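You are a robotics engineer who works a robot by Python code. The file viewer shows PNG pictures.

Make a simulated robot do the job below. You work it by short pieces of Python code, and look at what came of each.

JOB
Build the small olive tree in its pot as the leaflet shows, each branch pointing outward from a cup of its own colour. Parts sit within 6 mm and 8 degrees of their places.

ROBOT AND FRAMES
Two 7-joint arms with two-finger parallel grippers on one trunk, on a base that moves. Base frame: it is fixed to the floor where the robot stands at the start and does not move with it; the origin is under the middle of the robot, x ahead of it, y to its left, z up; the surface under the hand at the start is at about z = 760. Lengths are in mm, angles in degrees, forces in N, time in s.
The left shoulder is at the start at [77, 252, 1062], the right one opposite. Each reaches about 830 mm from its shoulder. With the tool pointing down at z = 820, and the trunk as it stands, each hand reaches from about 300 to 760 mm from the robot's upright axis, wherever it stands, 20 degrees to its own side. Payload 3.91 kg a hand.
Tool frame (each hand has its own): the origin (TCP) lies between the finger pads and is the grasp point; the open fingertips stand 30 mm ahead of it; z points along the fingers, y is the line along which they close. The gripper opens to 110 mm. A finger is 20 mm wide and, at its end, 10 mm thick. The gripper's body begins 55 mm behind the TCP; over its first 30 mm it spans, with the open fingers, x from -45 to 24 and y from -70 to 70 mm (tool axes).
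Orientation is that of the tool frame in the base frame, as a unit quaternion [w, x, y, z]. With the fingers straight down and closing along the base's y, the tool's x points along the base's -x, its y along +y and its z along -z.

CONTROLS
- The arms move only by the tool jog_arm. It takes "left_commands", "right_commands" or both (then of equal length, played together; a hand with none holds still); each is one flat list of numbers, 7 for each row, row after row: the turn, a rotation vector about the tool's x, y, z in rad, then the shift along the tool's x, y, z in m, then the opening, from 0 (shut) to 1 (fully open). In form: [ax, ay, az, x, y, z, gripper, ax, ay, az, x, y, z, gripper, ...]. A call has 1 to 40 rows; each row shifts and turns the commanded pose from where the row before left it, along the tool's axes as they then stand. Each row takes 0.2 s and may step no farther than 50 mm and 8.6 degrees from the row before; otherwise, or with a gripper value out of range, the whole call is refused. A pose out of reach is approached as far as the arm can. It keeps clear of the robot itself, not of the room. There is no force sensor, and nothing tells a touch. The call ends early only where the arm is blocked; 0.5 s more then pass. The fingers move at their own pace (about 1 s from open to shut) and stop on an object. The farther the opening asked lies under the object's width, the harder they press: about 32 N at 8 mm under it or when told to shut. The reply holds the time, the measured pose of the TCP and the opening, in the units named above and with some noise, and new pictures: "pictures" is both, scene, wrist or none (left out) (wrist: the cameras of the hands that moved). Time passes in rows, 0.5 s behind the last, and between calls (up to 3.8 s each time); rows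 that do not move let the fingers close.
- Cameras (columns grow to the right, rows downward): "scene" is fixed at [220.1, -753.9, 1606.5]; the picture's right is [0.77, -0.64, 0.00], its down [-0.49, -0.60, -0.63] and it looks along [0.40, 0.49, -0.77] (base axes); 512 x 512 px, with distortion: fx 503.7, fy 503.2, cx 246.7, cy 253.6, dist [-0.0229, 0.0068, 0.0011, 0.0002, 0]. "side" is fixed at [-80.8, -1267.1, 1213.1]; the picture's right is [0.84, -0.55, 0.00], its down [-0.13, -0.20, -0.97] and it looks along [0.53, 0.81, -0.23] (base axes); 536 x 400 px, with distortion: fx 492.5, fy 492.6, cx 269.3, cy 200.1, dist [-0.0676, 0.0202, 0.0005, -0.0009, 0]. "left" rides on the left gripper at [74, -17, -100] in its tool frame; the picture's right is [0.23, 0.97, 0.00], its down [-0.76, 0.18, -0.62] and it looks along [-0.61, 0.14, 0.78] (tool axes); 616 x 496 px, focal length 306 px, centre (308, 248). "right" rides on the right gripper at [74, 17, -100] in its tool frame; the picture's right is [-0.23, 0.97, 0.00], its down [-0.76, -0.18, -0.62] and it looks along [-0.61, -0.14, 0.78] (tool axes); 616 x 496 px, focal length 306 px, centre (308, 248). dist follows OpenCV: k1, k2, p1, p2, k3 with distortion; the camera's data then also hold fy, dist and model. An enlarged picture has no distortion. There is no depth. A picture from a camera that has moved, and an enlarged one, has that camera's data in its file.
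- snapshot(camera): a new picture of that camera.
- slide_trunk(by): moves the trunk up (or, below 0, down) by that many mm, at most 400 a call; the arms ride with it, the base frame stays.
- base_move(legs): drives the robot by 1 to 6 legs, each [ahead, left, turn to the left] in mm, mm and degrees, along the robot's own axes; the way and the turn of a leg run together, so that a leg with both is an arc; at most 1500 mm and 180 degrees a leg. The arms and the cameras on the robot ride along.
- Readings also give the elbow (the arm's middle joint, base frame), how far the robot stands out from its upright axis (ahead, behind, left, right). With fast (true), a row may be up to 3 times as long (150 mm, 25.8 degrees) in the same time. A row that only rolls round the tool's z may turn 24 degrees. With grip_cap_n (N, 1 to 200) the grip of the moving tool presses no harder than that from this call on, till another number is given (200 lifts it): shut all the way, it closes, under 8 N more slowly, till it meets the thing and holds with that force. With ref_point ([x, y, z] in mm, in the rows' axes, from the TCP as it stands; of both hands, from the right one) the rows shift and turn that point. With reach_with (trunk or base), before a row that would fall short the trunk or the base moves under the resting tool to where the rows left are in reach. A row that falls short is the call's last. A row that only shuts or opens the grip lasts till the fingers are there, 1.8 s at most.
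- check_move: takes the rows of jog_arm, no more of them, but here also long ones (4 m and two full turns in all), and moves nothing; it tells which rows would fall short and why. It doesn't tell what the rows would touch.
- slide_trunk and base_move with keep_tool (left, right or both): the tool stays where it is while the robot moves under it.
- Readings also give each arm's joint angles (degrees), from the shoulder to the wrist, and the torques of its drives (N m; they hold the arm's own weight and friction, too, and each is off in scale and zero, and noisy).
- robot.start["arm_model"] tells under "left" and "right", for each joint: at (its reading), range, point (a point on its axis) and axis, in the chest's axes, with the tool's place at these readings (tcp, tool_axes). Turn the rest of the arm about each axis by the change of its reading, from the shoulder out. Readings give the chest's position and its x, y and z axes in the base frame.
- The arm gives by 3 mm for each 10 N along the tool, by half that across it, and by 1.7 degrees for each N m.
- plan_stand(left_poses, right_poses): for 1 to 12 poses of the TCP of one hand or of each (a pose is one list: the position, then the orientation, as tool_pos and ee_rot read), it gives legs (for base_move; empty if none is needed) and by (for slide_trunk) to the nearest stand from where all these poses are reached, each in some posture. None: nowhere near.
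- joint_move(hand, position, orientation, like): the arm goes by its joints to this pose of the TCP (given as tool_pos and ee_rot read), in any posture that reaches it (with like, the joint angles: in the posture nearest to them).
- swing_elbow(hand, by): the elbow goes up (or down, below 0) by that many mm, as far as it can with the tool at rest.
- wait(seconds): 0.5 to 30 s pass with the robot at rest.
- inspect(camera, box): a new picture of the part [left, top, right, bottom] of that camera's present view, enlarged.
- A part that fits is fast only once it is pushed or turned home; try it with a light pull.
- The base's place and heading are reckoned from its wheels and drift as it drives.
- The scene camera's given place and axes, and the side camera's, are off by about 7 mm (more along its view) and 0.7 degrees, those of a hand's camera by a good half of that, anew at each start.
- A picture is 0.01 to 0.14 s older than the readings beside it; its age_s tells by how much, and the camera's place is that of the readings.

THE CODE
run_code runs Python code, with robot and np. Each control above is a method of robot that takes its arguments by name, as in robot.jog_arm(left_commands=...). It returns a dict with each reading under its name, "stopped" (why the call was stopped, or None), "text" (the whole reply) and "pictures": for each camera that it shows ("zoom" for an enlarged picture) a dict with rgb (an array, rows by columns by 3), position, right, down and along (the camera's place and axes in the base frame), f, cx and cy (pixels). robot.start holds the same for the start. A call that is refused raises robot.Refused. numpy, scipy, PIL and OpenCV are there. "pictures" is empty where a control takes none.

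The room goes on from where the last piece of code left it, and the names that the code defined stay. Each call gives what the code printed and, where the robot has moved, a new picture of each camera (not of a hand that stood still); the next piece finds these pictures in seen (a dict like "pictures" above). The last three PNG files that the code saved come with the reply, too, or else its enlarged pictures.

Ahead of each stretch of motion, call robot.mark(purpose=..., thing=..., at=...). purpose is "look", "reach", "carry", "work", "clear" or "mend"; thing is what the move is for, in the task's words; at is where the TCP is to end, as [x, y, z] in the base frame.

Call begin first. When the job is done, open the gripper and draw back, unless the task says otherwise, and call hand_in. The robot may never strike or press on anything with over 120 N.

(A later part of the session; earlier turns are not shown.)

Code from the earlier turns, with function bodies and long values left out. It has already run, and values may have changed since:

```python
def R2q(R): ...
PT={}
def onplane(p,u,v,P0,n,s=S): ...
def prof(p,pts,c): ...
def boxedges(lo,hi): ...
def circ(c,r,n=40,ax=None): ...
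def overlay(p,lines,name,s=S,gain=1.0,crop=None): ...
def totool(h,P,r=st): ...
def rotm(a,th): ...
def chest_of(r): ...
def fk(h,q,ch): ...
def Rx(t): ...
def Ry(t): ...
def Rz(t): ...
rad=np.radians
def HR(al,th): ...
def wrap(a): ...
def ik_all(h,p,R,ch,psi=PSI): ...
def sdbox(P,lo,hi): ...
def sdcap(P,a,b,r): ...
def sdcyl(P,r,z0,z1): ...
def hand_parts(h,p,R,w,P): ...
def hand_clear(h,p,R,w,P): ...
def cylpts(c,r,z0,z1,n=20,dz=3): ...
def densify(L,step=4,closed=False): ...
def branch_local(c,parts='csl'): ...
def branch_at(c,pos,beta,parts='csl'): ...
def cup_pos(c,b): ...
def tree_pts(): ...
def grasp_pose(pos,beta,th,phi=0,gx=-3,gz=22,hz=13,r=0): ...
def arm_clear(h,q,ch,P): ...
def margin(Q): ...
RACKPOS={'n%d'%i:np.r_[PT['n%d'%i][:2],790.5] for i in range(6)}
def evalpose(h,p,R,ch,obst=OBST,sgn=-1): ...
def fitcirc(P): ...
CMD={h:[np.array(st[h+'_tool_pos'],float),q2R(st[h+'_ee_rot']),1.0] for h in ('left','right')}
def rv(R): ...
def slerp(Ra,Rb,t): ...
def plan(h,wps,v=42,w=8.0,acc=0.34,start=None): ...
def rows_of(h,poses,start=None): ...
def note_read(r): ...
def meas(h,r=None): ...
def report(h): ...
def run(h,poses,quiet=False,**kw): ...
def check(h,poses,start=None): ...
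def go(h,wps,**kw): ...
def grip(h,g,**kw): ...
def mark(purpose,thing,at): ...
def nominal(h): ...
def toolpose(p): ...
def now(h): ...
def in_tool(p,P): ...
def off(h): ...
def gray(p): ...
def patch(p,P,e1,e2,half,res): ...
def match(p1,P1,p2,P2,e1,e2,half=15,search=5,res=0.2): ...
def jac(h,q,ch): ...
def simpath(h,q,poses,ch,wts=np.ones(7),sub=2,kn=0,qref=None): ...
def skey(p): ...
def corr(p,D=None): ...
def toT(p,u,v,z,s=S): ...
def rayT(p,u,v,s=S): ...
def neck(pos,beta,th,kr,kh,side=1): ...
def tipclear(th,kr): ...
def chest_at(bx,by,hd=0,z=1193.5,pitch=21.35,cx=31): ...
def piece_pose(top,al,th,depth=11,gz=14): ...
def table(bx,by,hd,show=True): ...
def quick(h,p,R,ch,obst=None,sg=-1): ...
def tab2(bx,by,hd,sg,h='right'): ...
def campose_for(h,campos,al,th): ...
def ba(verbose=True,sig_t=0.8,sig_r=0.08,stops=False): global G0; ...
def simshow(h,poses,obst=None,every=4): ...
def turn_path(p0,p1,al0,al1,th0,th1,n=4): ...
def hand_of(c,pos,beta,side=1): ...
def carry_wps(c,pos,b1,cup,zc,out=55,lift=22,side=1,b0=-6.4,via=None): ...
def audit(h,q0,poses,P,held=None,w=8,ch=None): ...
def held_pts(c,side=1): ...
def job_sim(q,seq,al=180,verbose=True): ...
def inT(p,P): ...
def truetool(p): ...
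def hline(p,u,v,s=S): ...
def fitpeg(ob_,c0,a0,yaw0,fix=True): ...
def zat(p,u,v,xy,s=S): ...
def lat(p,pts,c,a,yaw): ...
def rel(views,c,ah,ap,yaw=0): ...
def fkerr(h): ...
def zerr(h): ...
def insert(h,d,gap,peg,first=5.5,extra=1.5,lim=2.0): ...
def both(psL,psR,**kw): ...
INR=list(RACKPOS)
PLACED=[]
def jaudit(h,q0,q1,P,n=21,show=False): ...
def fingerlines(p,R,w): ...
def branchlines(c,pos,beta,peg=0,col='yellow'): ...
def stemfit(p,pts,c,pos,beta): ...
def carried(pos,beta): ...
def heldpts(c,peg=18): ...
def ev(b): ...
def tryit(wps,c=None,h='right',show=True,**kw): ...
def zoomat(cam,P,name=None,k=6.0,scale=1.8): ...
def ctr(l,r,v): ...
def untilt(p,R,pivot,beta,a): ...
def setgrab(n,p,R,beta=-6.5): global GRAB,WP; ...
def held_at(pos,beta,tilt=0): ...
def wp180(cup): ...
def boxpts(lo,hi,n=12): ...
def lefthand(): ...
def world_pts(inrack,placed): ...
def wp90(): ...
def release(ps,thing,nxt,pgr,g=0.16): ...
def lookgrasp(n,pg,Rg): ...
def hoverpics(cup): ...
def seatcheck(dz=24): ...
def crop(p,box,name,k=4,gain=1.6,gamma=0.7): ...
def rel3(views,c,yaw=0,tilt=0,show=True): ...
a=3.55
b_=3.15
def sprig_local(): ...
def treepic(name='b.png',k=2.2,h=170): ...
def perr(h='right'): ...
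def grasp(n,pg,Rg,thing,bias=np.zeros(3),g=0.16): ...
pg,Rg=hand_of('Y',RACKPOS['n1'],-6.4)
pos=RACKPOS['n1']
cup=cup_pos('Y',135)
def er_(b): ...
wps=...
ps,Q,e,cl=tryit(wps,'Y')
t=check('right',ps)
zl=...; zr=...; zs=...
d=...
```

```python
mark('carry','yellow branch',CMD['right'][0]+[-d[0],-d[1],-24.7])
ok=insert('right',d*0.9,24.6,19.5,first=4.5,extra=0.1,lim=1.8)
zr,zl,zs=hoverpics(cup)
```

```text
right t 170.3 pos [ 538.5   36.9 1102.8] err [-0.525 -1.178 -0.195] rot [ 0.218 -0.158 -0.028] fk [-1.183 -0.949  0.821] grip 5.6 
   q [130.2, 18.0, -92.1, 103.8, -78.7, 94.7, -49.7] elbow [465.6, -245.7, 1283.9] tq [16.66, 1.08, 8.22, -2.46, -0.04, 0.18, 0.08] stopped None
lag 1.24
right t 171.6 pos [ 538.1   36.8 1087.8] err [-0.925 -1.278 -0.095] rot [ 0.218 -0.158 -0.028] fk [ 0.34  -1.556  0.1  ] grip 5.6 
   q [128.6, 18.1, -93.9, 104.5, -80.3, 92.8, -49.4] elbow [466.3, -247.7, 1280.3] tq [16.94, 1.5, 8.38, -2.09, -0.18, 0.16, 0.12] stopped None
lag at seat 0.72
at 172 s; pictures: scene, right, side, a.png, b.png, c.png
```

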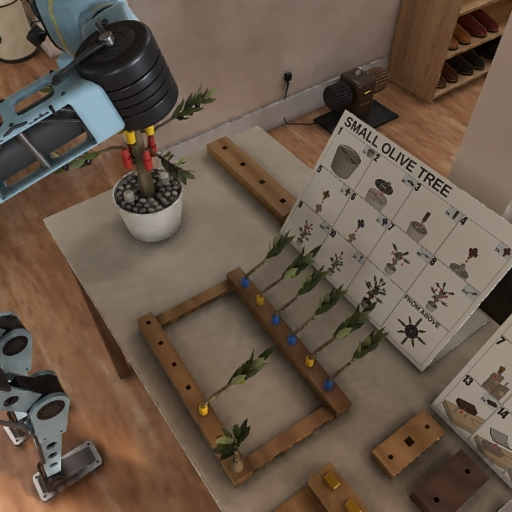

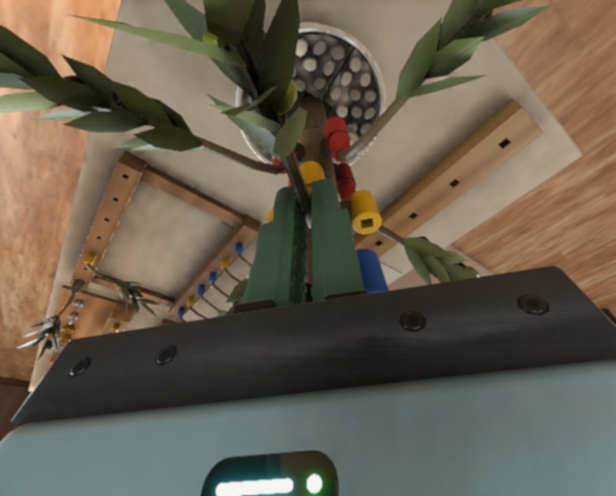

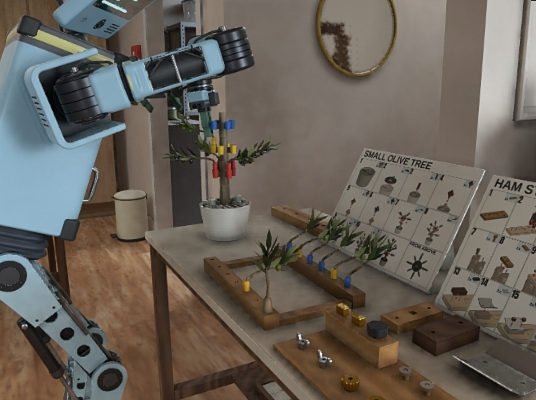

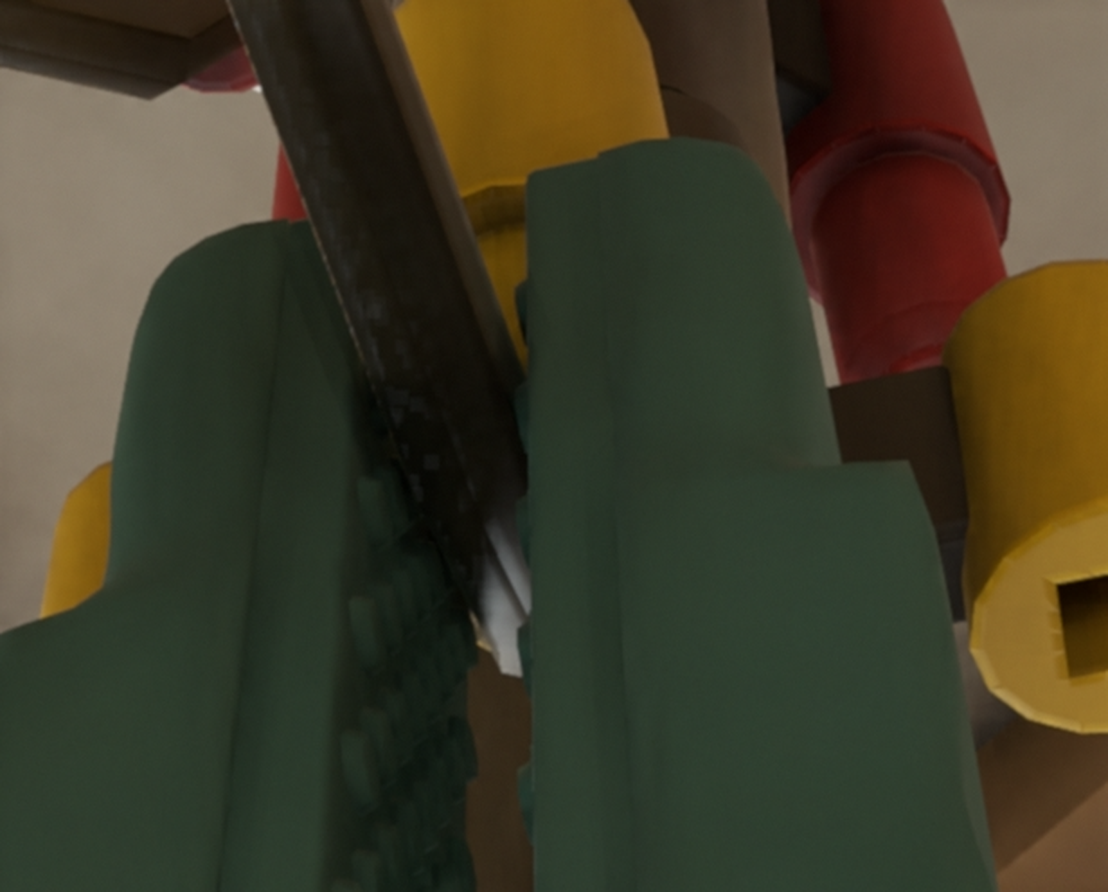

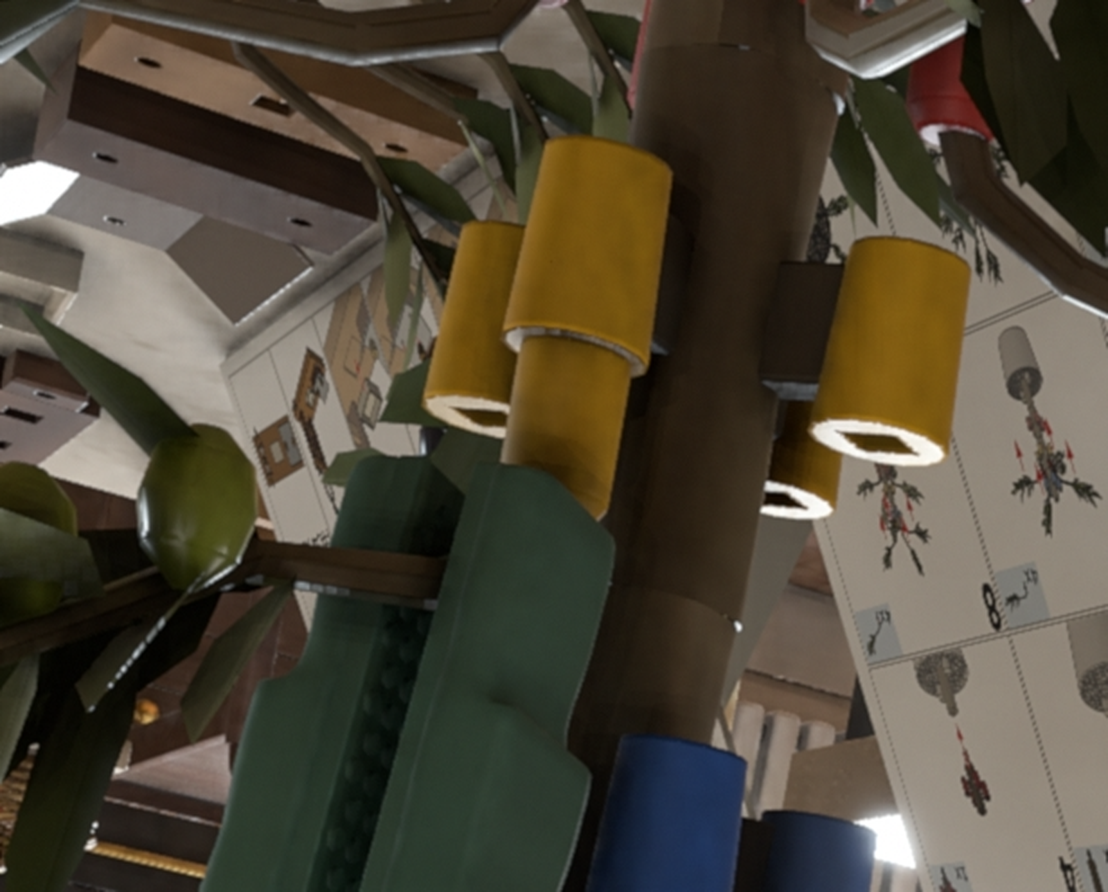

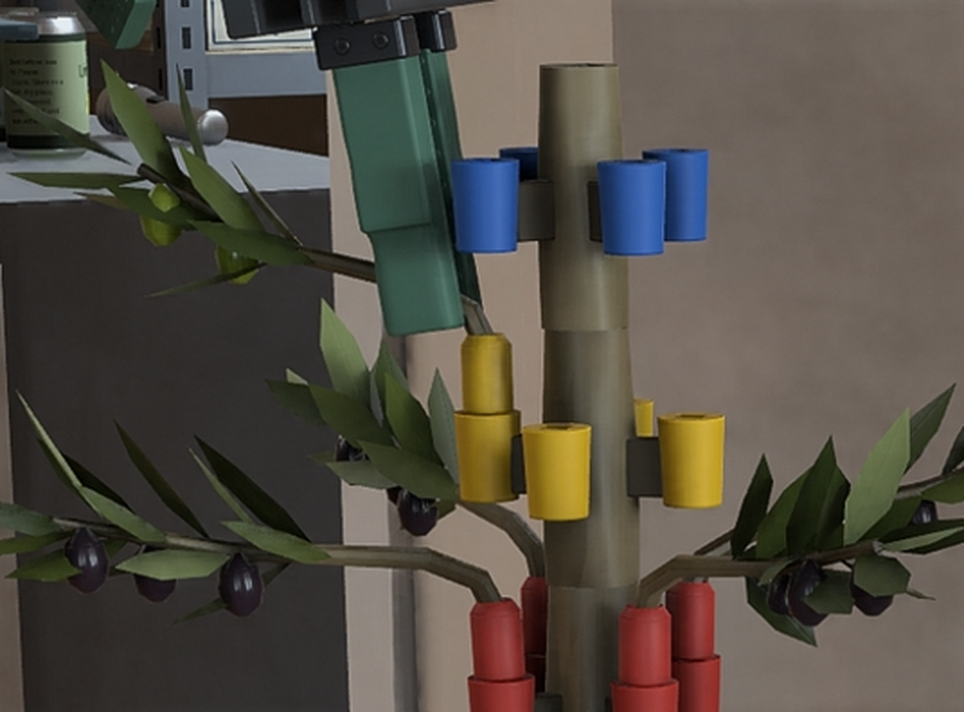

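```python
PLACED.append(('Y',135)); WP=world_pts(INR,PLACED)
p0,R0,_=CMD['right']
pg,Rg=hand_of('Y',RACKPOS['f1'],-6.4); pre=pg-Rg[:,2]*30
wps=[dict(p=p0-R0[:,2]*22+er_(135)*4+[0,0,2],g=0.16,b=12,v=20),
     dict(p=p0+[-30,8,78],R=HR(128,10),g=0.18,b=35,v=35),
     dict(p=np.array([500,-90,1165.]),R=HR(80,10),g=0.22,b=70),
     dict(p=np.array([575,-260,1100.]),R=HR(28,10),g=0.22,b=80),
     dict(p=pg-Rg[:,2]*115+[-8,8,0],R=HR(-6.4,10),b=50),
     dict(p=pre,R=Rg,v=30)]
ps,Q,e,cl=tryit(wps,start=(p0,R0,0.16))
t=check('right',ps)
if 'every row' in t and cl[3:-2,0].min()>18 and cl[:,1].min()>30:
    release(ps,'yellow branch','yellow branch',pg)
    z1=lookgrasp('f1',pg,Rg); treepic()
    z3=zoomat('side',RACKPOS['f1']+[20,0,40],None,k=5); overlay(z3,branchlines('Y',RACKPOS['f1'],-6.4),'c.png',gain=1.3)
```

```text
25 rows; err [0. 0.] end q [ 111.   51. -116.   73.  -77.   75.   26.] elbow [ 384. -414. 1180.] min margin 13.0
[[  5   9  23  37  32  31  36  50  58  71  87  78  73  67  58  48  48  63  73  74  53  36  29  20  15]
 [103 119 143 168 173 175 177 176 175 176 178 180 180 185 191 195 190 171 148 132 120 107  93  86  84]
 [ 99  99  99  99  99  99  99  99  99  99  99  99  99  99  99  99  99  99  99  99  99  99  99  99  99]]
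every row is in reach
opened 17.5
right t 177.6 pos [ 625.6 -337.9  869.1] err [ 0.016  0.001 -1.452] rot [-0.194  0.244  0.085] fk [ 0.014  0.889 -1.069] grip 25.0 
   q [111.2, 51.2, -114.4, 73.8, -78.1, 75.7, 26.1] elbow [388.0, -416.2, 1176.1] tq [17.18, 0.29, 7.29, -1.59, 0.01, 0.22, 0.06] stopped None
at 178 s; pictures: scene, right, side, a.png, b.png, c.png
```

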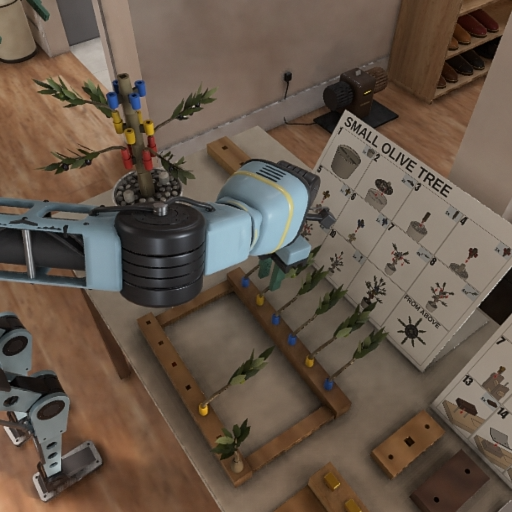

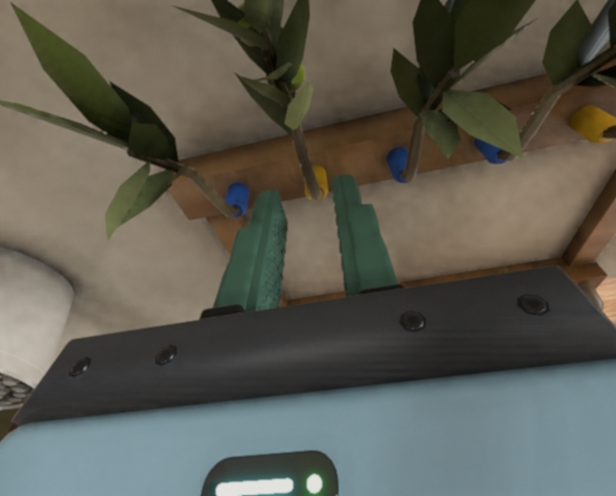

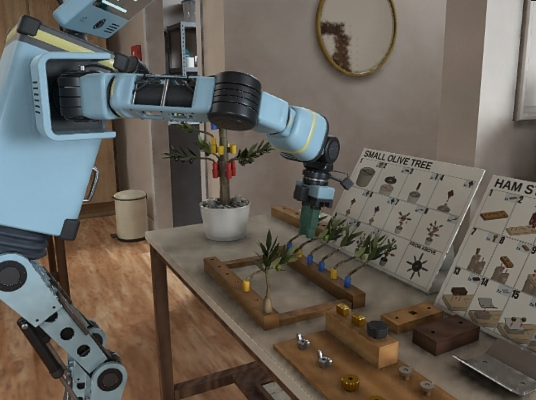

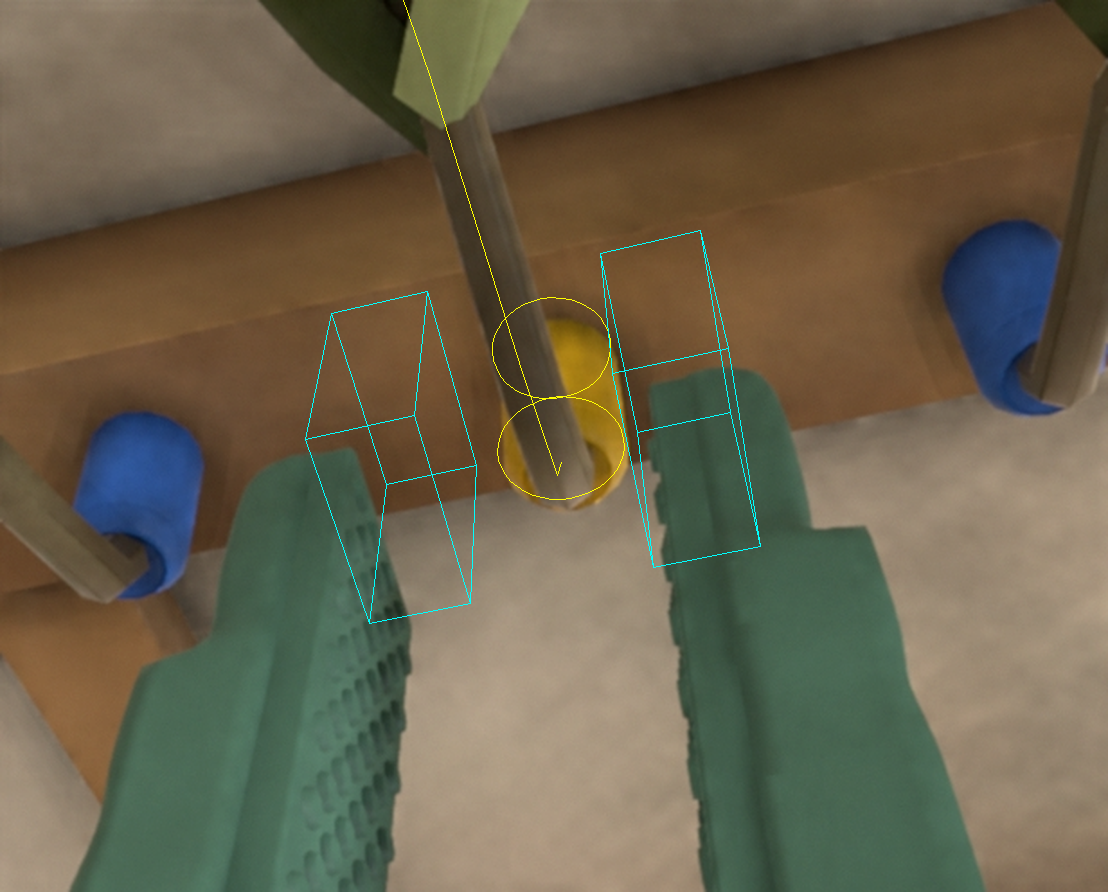

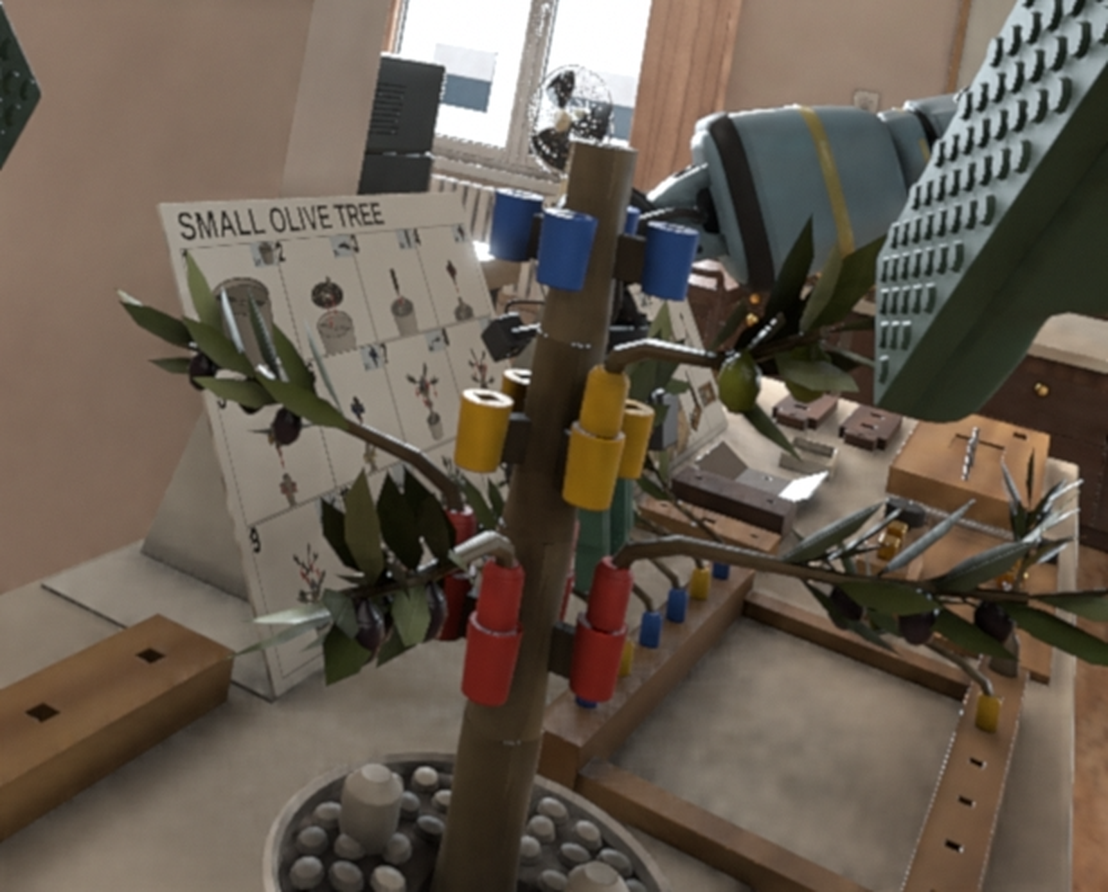

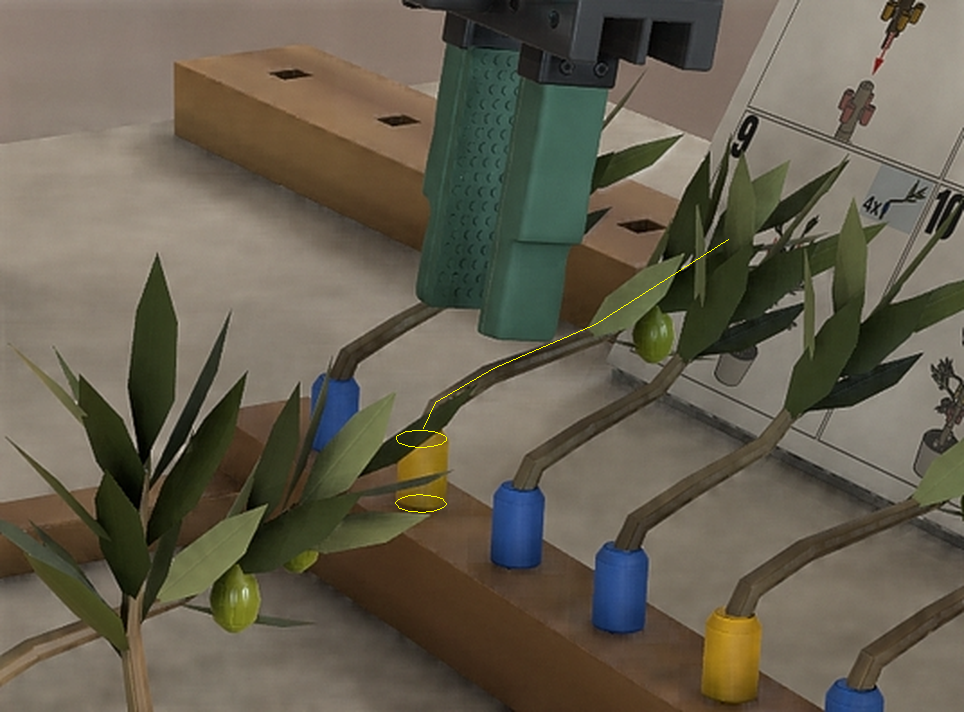

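```python
RACKPOS['f1']=RACKPOS['f1']+[-0.4,-0.5,0]
pg,Rg=hand_of('Y',RACKPOS['f1'],-6.4)
grasp('f1',pg+[0,0,0.6],Rg,'yellow branch')
pos=RACKPOS['f1']; cup=cup_pos('Y',45); print(cup,PT['Y45'])
wps=[dict(p=CMD['right'][0]+[0,0,25],b=3,v=18),
     dict(held_at(pos+[0,0,95],-6.5),b=40),
     dict(held_at([640,-250,1020],2),b=70),
     dict(held_at([652,-60,1112],25),b=60),
     dict(held_at(cup+er_(45)*48+[10,-8,50],42,1.5),b=30),
     dict(held_at(cup+er_(45)*20+[0,0,25],45,1.5),b=10,v=25),
     dict(held_at(cup+er_(45)*2+[0,0,24],45,1.5),v=14)]
ps,Q,e,cl=tryit(wps,'Y')
t=check('right',ps)
z1=zoomat('right',RACKPOS['f1']+[3,0,15],'a.png',k=3.0)
z3=zoomat('side',RACKPOS['f1']+[20,0,40],'c.png',k=6)
```

```text
arrival error [-0.06 -0.18 -0.1 ]
right t 179.9 pos [ 620.3 -338.   841.5] err [ 0.293 -0.179 -0.108] rot [0.027 0.107 0.071] fk [-0.202 -0.144 -0.235] grip 5.9 
   q [108.0, 50.9, -114.5, 73.0, -78.8, 72.6, 25.8] elbow [384.4, -415.0, 1161.5] tq [17.38, 0.42, 7.37, -1.62, 0.08, 0.28, 0.07] stopped None
[ 593.709   23.473 1035.406] [ 593.463   23.499 1035.532]
20 rows; err [0. 0.] end q [130.  11. -99.  77. -68.  97.  19.] elbow [ 469. -207. 1295.] min margin 11.0
[[ 18  31  37  45  59  72  83  70  66  71  79  97  77  52  36  42  41  26  13   7]
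 [ 78  81  88 104 121 140 164 183 196 187 179 179 174 163 147 133 122 113 111 110]
 [ 12  12  12  27  52  62  83  70  57  48  53  63  77  47  27  31  32  16   8   7]]
every row is in reach
at 180 s; pictures: scene, right, side, a.png, c.png
```

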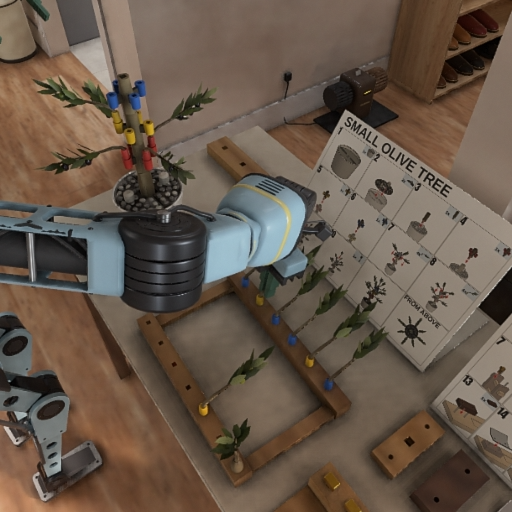

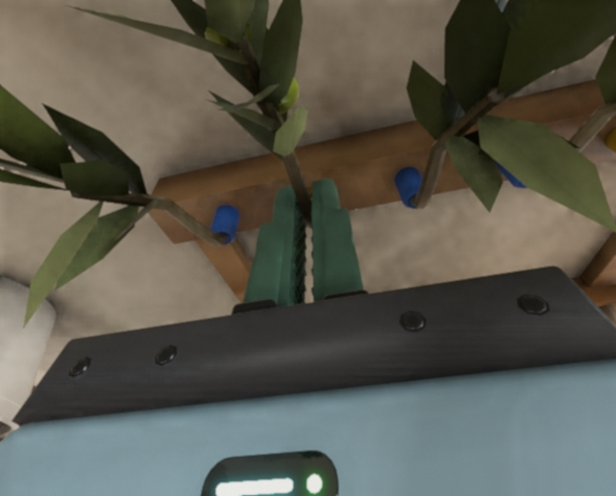

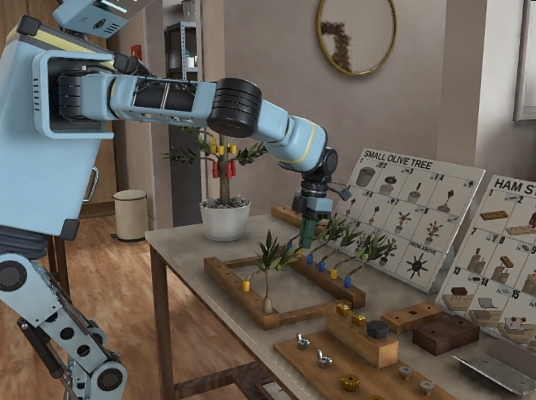

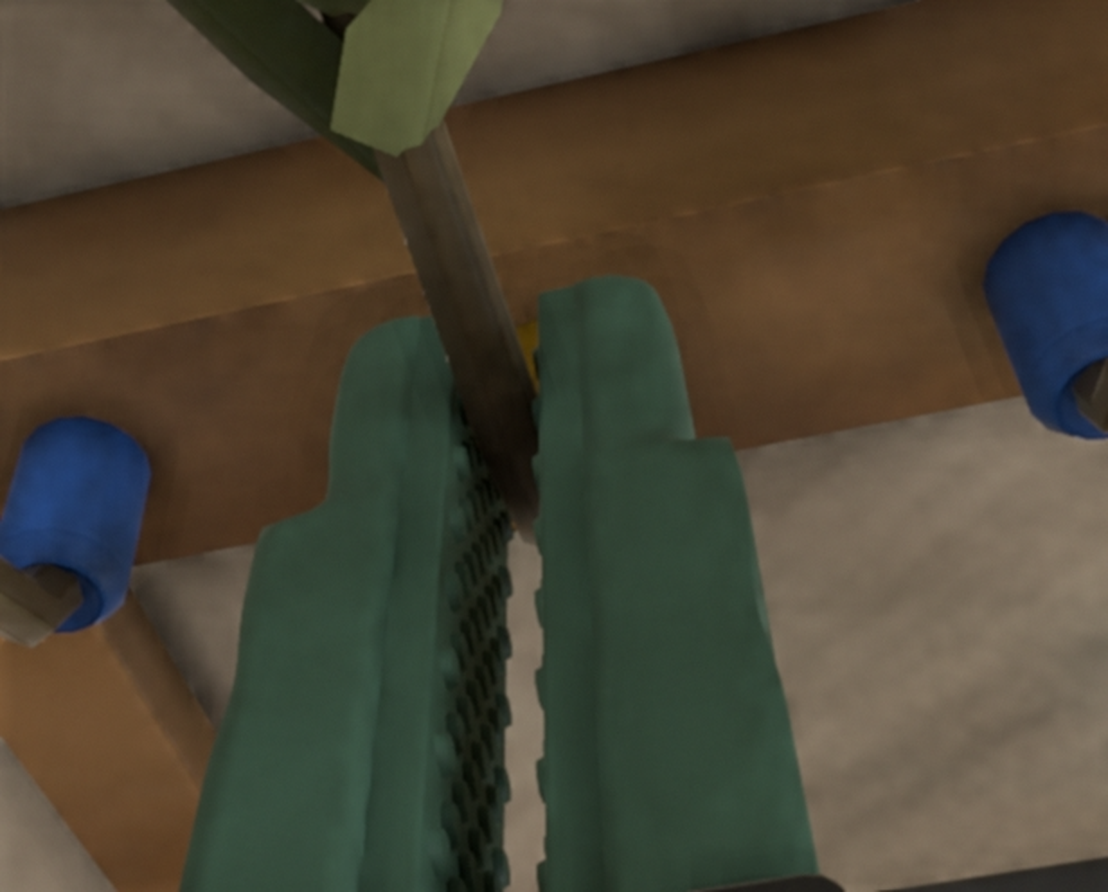

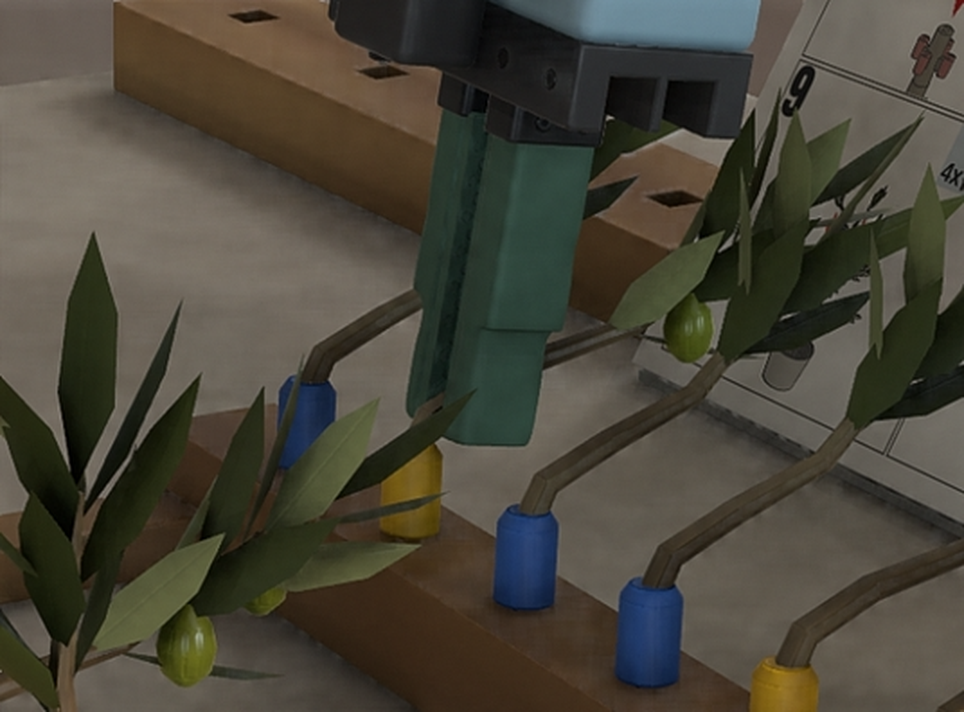

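```python
mark('carry','yellow branch',ps[-1][0]); run('right',ps)
zr,zl,zs=hoverpics(cup); seatcheck()
```

```text
right t 184.6 pos [ 606.8   37.2 1112.5] err [-0.801 -0.212  0.205] rot [ 0.075 -0.013  0.208] fk [-0.951 -0.636  1.274] grip 5.8 
   q [131.9, 11.2, -100.1, 77.4, -66.4, 96.8, 19.1] elbow [468.4, -205.9, 1295.9] tq [18.82, 2.21, 7.86, -2.48, -0.05, 0.32, 0.06] stopped None
[[  5.   7.   8.]
 [111. 101.  90.]] [19. 20. 21.]
at 185 s; pictures: scene, right, side, a.png, b.png, c.png
```

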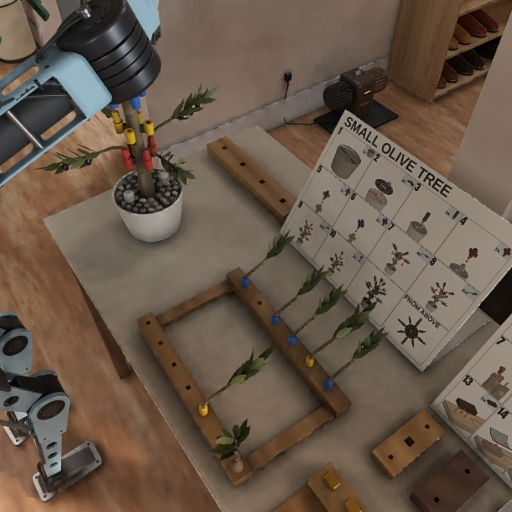

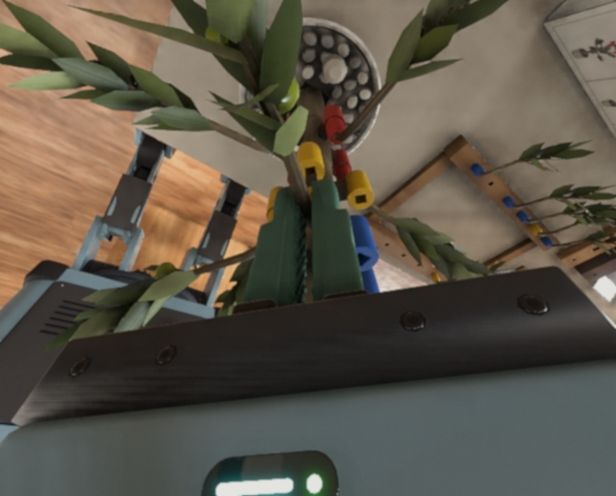

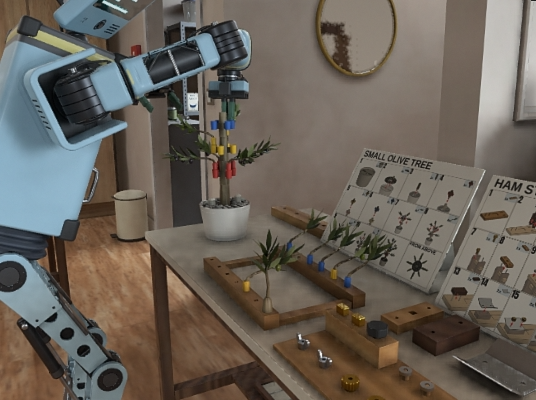

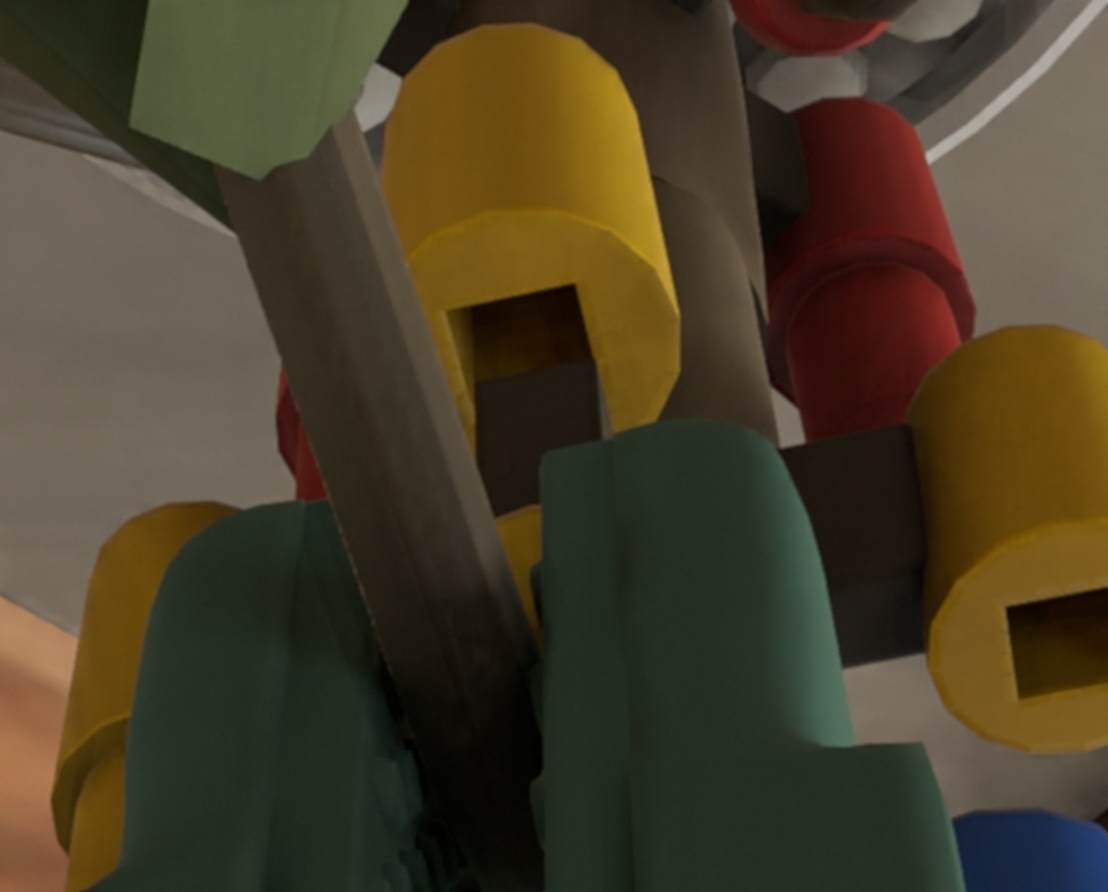

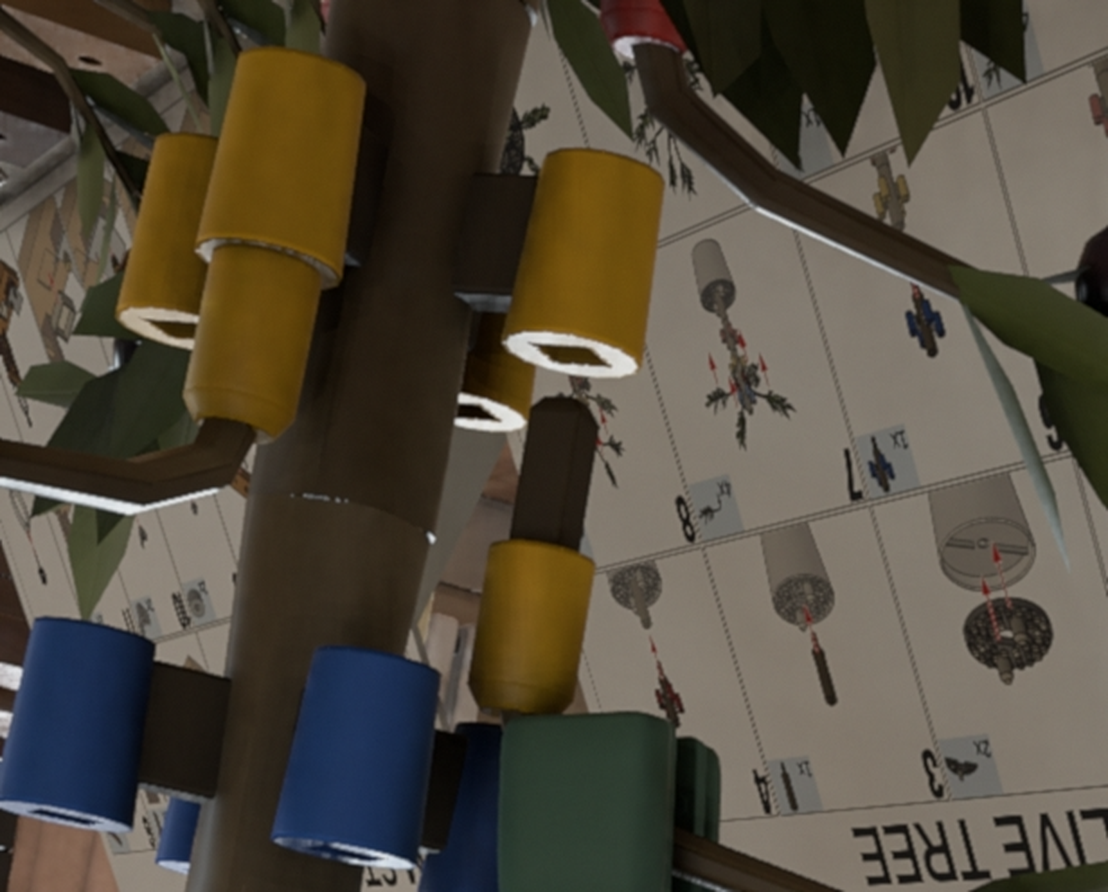

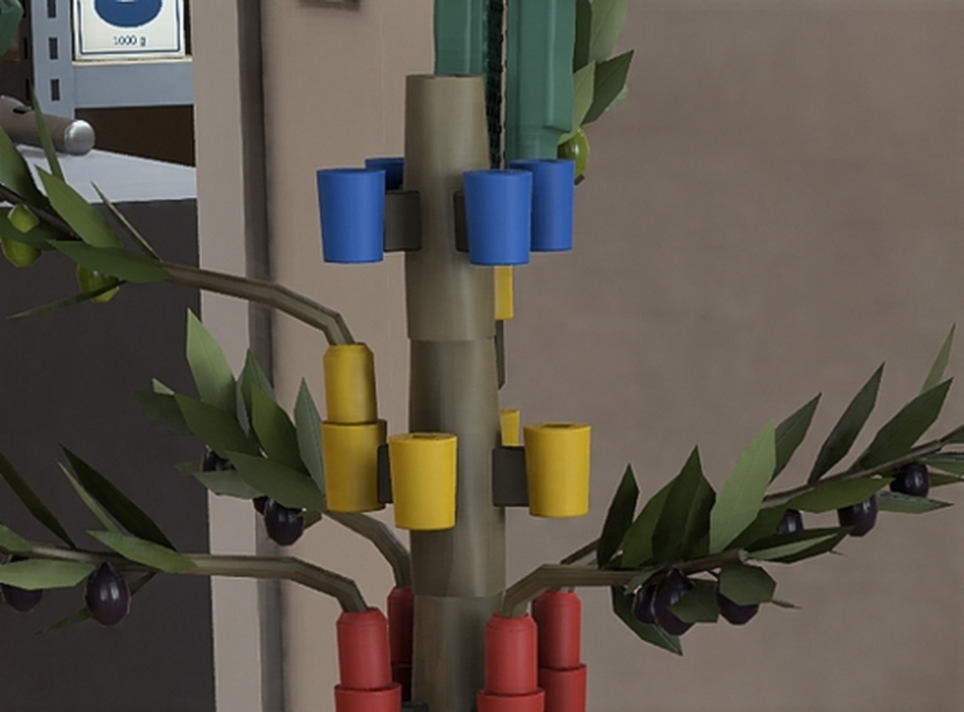

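```python
d,gap=rel3([(zr,[(444,311,(a,a,0)),(576,283,(a,-a,0))],[(474,384,(b_,b_,-18.5)),(594,358,(b_,-b_,-18.5))],1),
      (zl,[(535,344,(-a,a,0)),(590,348,(a,a,0)),(610,368,(a,-a,0)),(559,363,(-a,-a,0))],[(530,None,(-b_,b_,-18)),(598,None,(b_,-b_,-18))],0.8),
      (zs,[(520,411.5,(2.8,-8.6,0))],[(513.5,317.5,(2.15,-6.65,0))],1)],cup,45)
```

```text
d [ 0.7  -0.66] gap 26.03 res [ 0.21  0.06 -0.27  0.21  0.37 -0.06  0.01  0.09] sd [0.61 0.74 0.9 ]
at 185 s; pictures: none, as the robot has not moved
```

```python
mark('carry','yellow branch',CMD['right'][0]+[-d[0],-d[1],-25.7])
ok=insert('right',d,25.6,19.5,first=4.5,extra=0.0,lim=1.8)
zr,zl,zs=hoverpics(cup)
```

```text
right t 185.7 pos [ 606.2   38.7 1101.3] err [-0.698  0.629 -0.395] rot [ 0.075 -0.013  0.208] fk [-0.763  0.475  0.223] grip 5.8 
   q [130.9, 11.1, -100.5, 78.0, -67.1, 95.8, 19.6] elbow [468.4, -210.7, 1290.2] tq [19.07, 1.36, 7.63, -2.98, 0.01, 0.29, 0.06] stopped None
lag -0.94
right t 187.1 pos [ 607.1   37.4 1087.6] err [ 0.202 -0.671  0.905] rot [ 0.118 -0.119  0.211] fk [-0.411 -0.682  0.991] grip 5.8 
   q [129.7, 11.5, -101.1, 79.0, -68.2, 94.4, 20.0] elbow [473.0, -209.2, 1281.5] tq [17.84, 0.89, 7.28, -2.64, 0.16, 0.41, 0.04] stopped None
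lag at seat -0.04
at 187 s; pictures: scene, right, side, a.png, b.png, c.png
```

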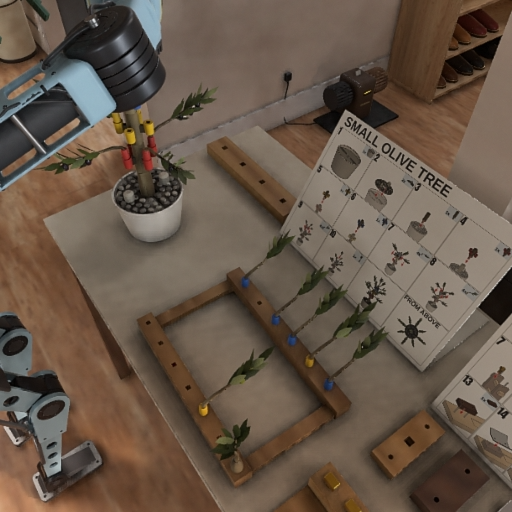

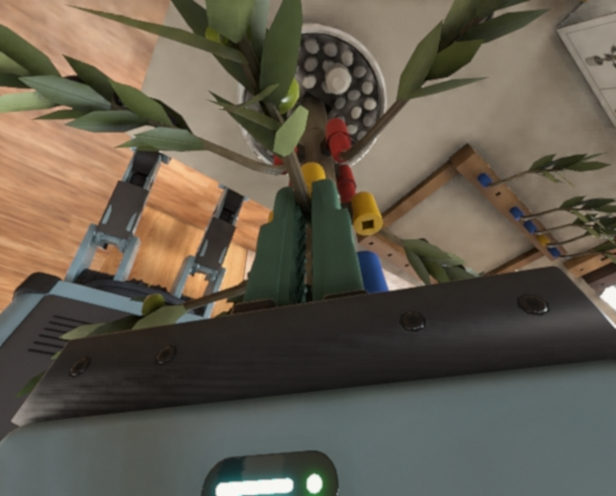

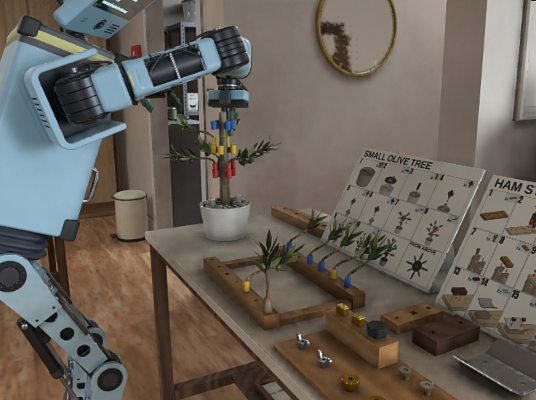

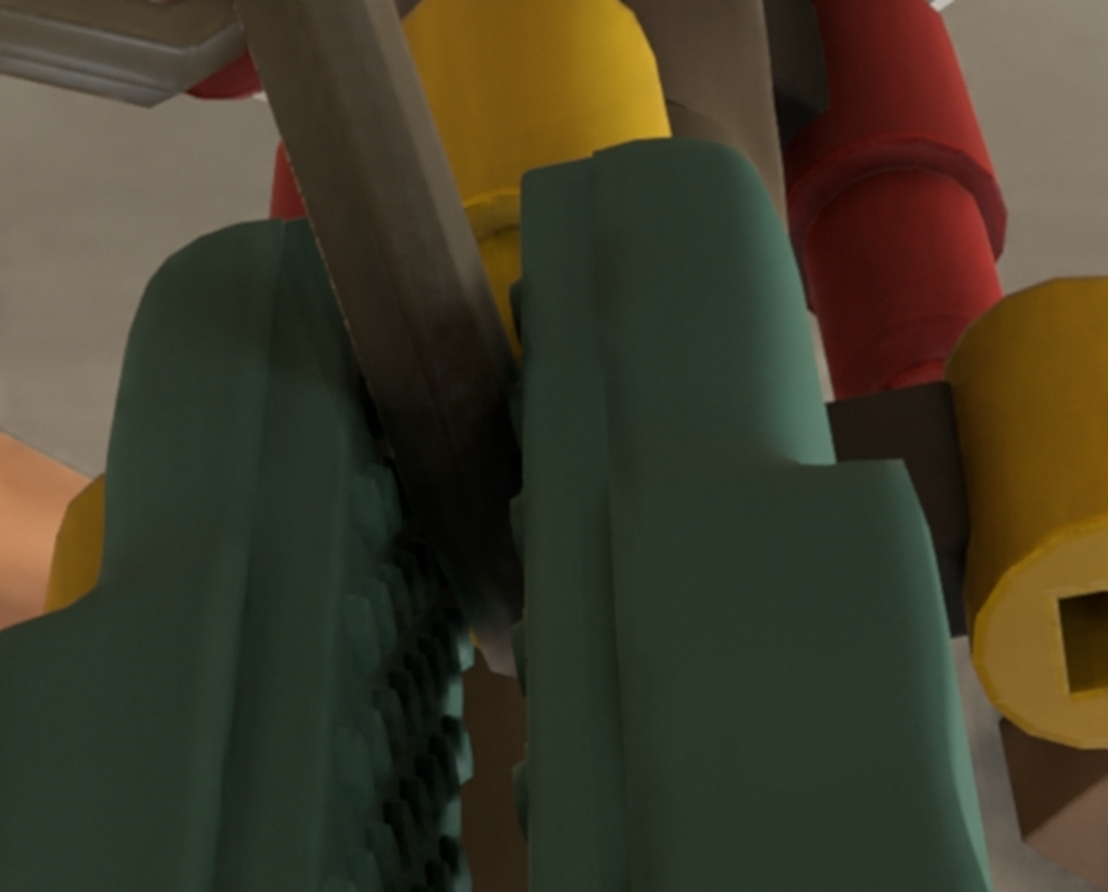

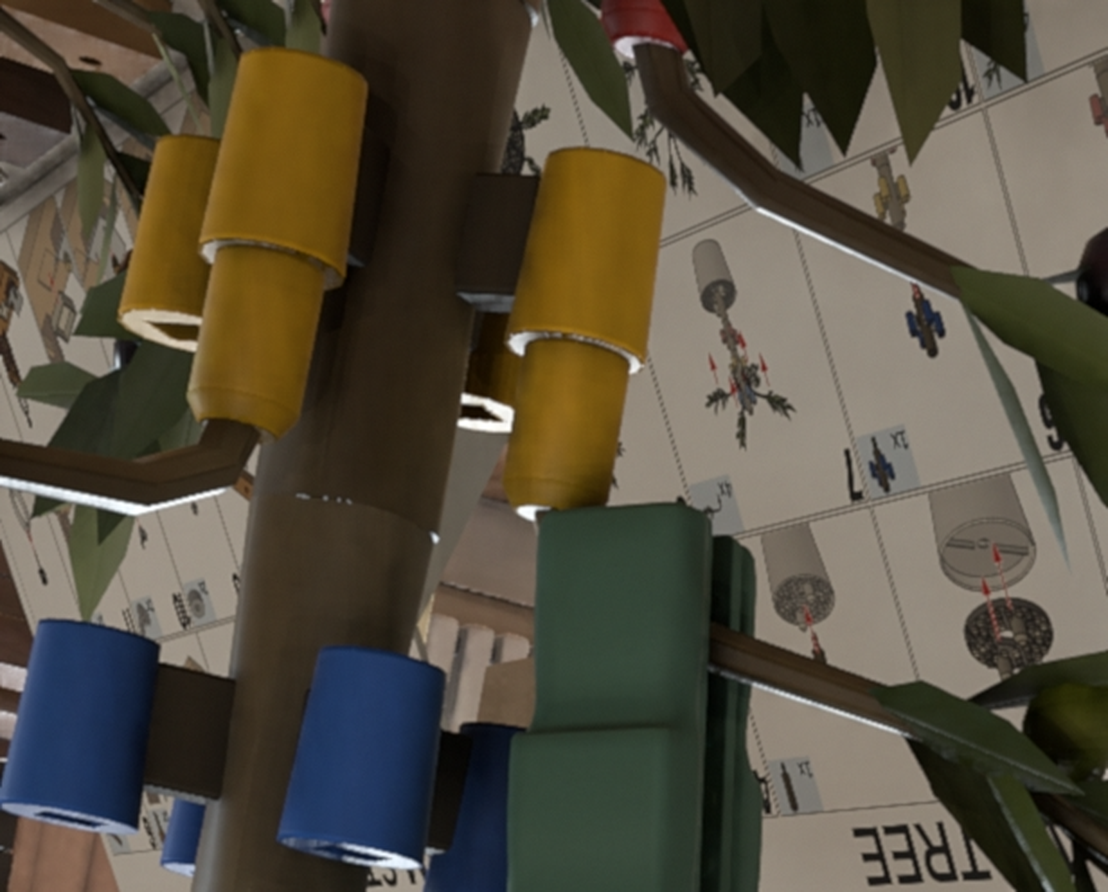

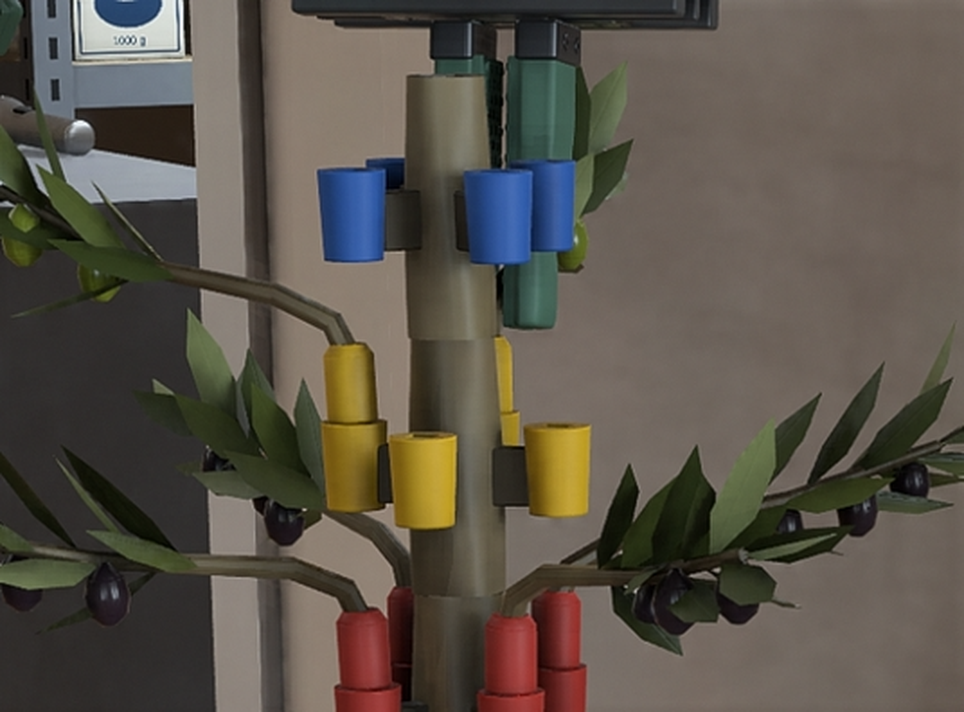

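```python
PLACED.append(('Y',45)); WP=world_pts(INR,PLACED)
p0,R0,_=CMD['right']
pg,Rg=hand_of('Y',RACKPOS['f4'],-6.4); pre=pg-Rg[:,2]*30
wps=[dict(p=p0-R0[:,2]*22+er_(45)*4+[0,0,2],g=0.16,b=12,v=20),
     dict(p=p0+[30,6,80],R=HR(42,10),g=0.18,b=35,v=35),
     dict(p=np.array([640,-110,1160.]),R=HR(26,10),g=0.22,b=70),
     dict(p=np.array([618,-380,1060.]),R=HR(2,10),g=0.22,b=80),
     dict(p=pg-Rg[:,2]*115+[-8,8,0],R=HR(-6.4,10),b=50),
     dict(p=pre,R=Rg,v=30)]
ps,Q,e,cl=tryit(wps,start=(p0,R0,0.16))
t=check('right',ps)
if 'every row' in t and cl[3:-2,0].min()>18 and cl[:,1].min()>30:
    release(ps,'yellow branch','yellow branch',pg)
    z1=lookgrasp('f4',pg,Rg); treepic()
    z3=zoomat('side',RACKPOS['f4']+[20,0,40],None,k=5); overlay(z3,branchlines('Y',RACKPOS['f4'],-6.4),'c.png',gain=1.3)
```

```text
22 rows; err [0. 0.] end q [ 108.   56. -115.   53.  -74.   77.   -0.] elbow [ 359. -436. 1168.] min margin 11.0
[[  5   8  20  36  29  45  67  91  78  72  70  86 114 146 125  99  73  49  35  29  20  15]
 [ 94 110 130 152 162 171 181 185 192 204 220 220 216 216 218 209 197 186 174 145 125 118]
 [ 99  99  99  99  99  99  99  99  99  99  99  99  99  99  99  99  99  99  99  99  99  99]]
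every row is in reach
opened 17.5
right t 192.6 pos [ 608.5 -492.5  869.7] err [ 0.543  0.13  -0.852] rot [ 0.149 -0.128  0.288] fk [-0.305  0.227 -0.475] grip 25.0 
   q [109.3, 57.9, -113.6, 54.9, -75.4, 78.3, 0.6] elbow [358.4, -438.5, 1163.5] tq [16.27, 1.32, 5.98, -2.42, -0.04, 0.19, 0.09] stopped None
at 193 s; pictures: scene, right, side, a.png, b.png, c.png
```

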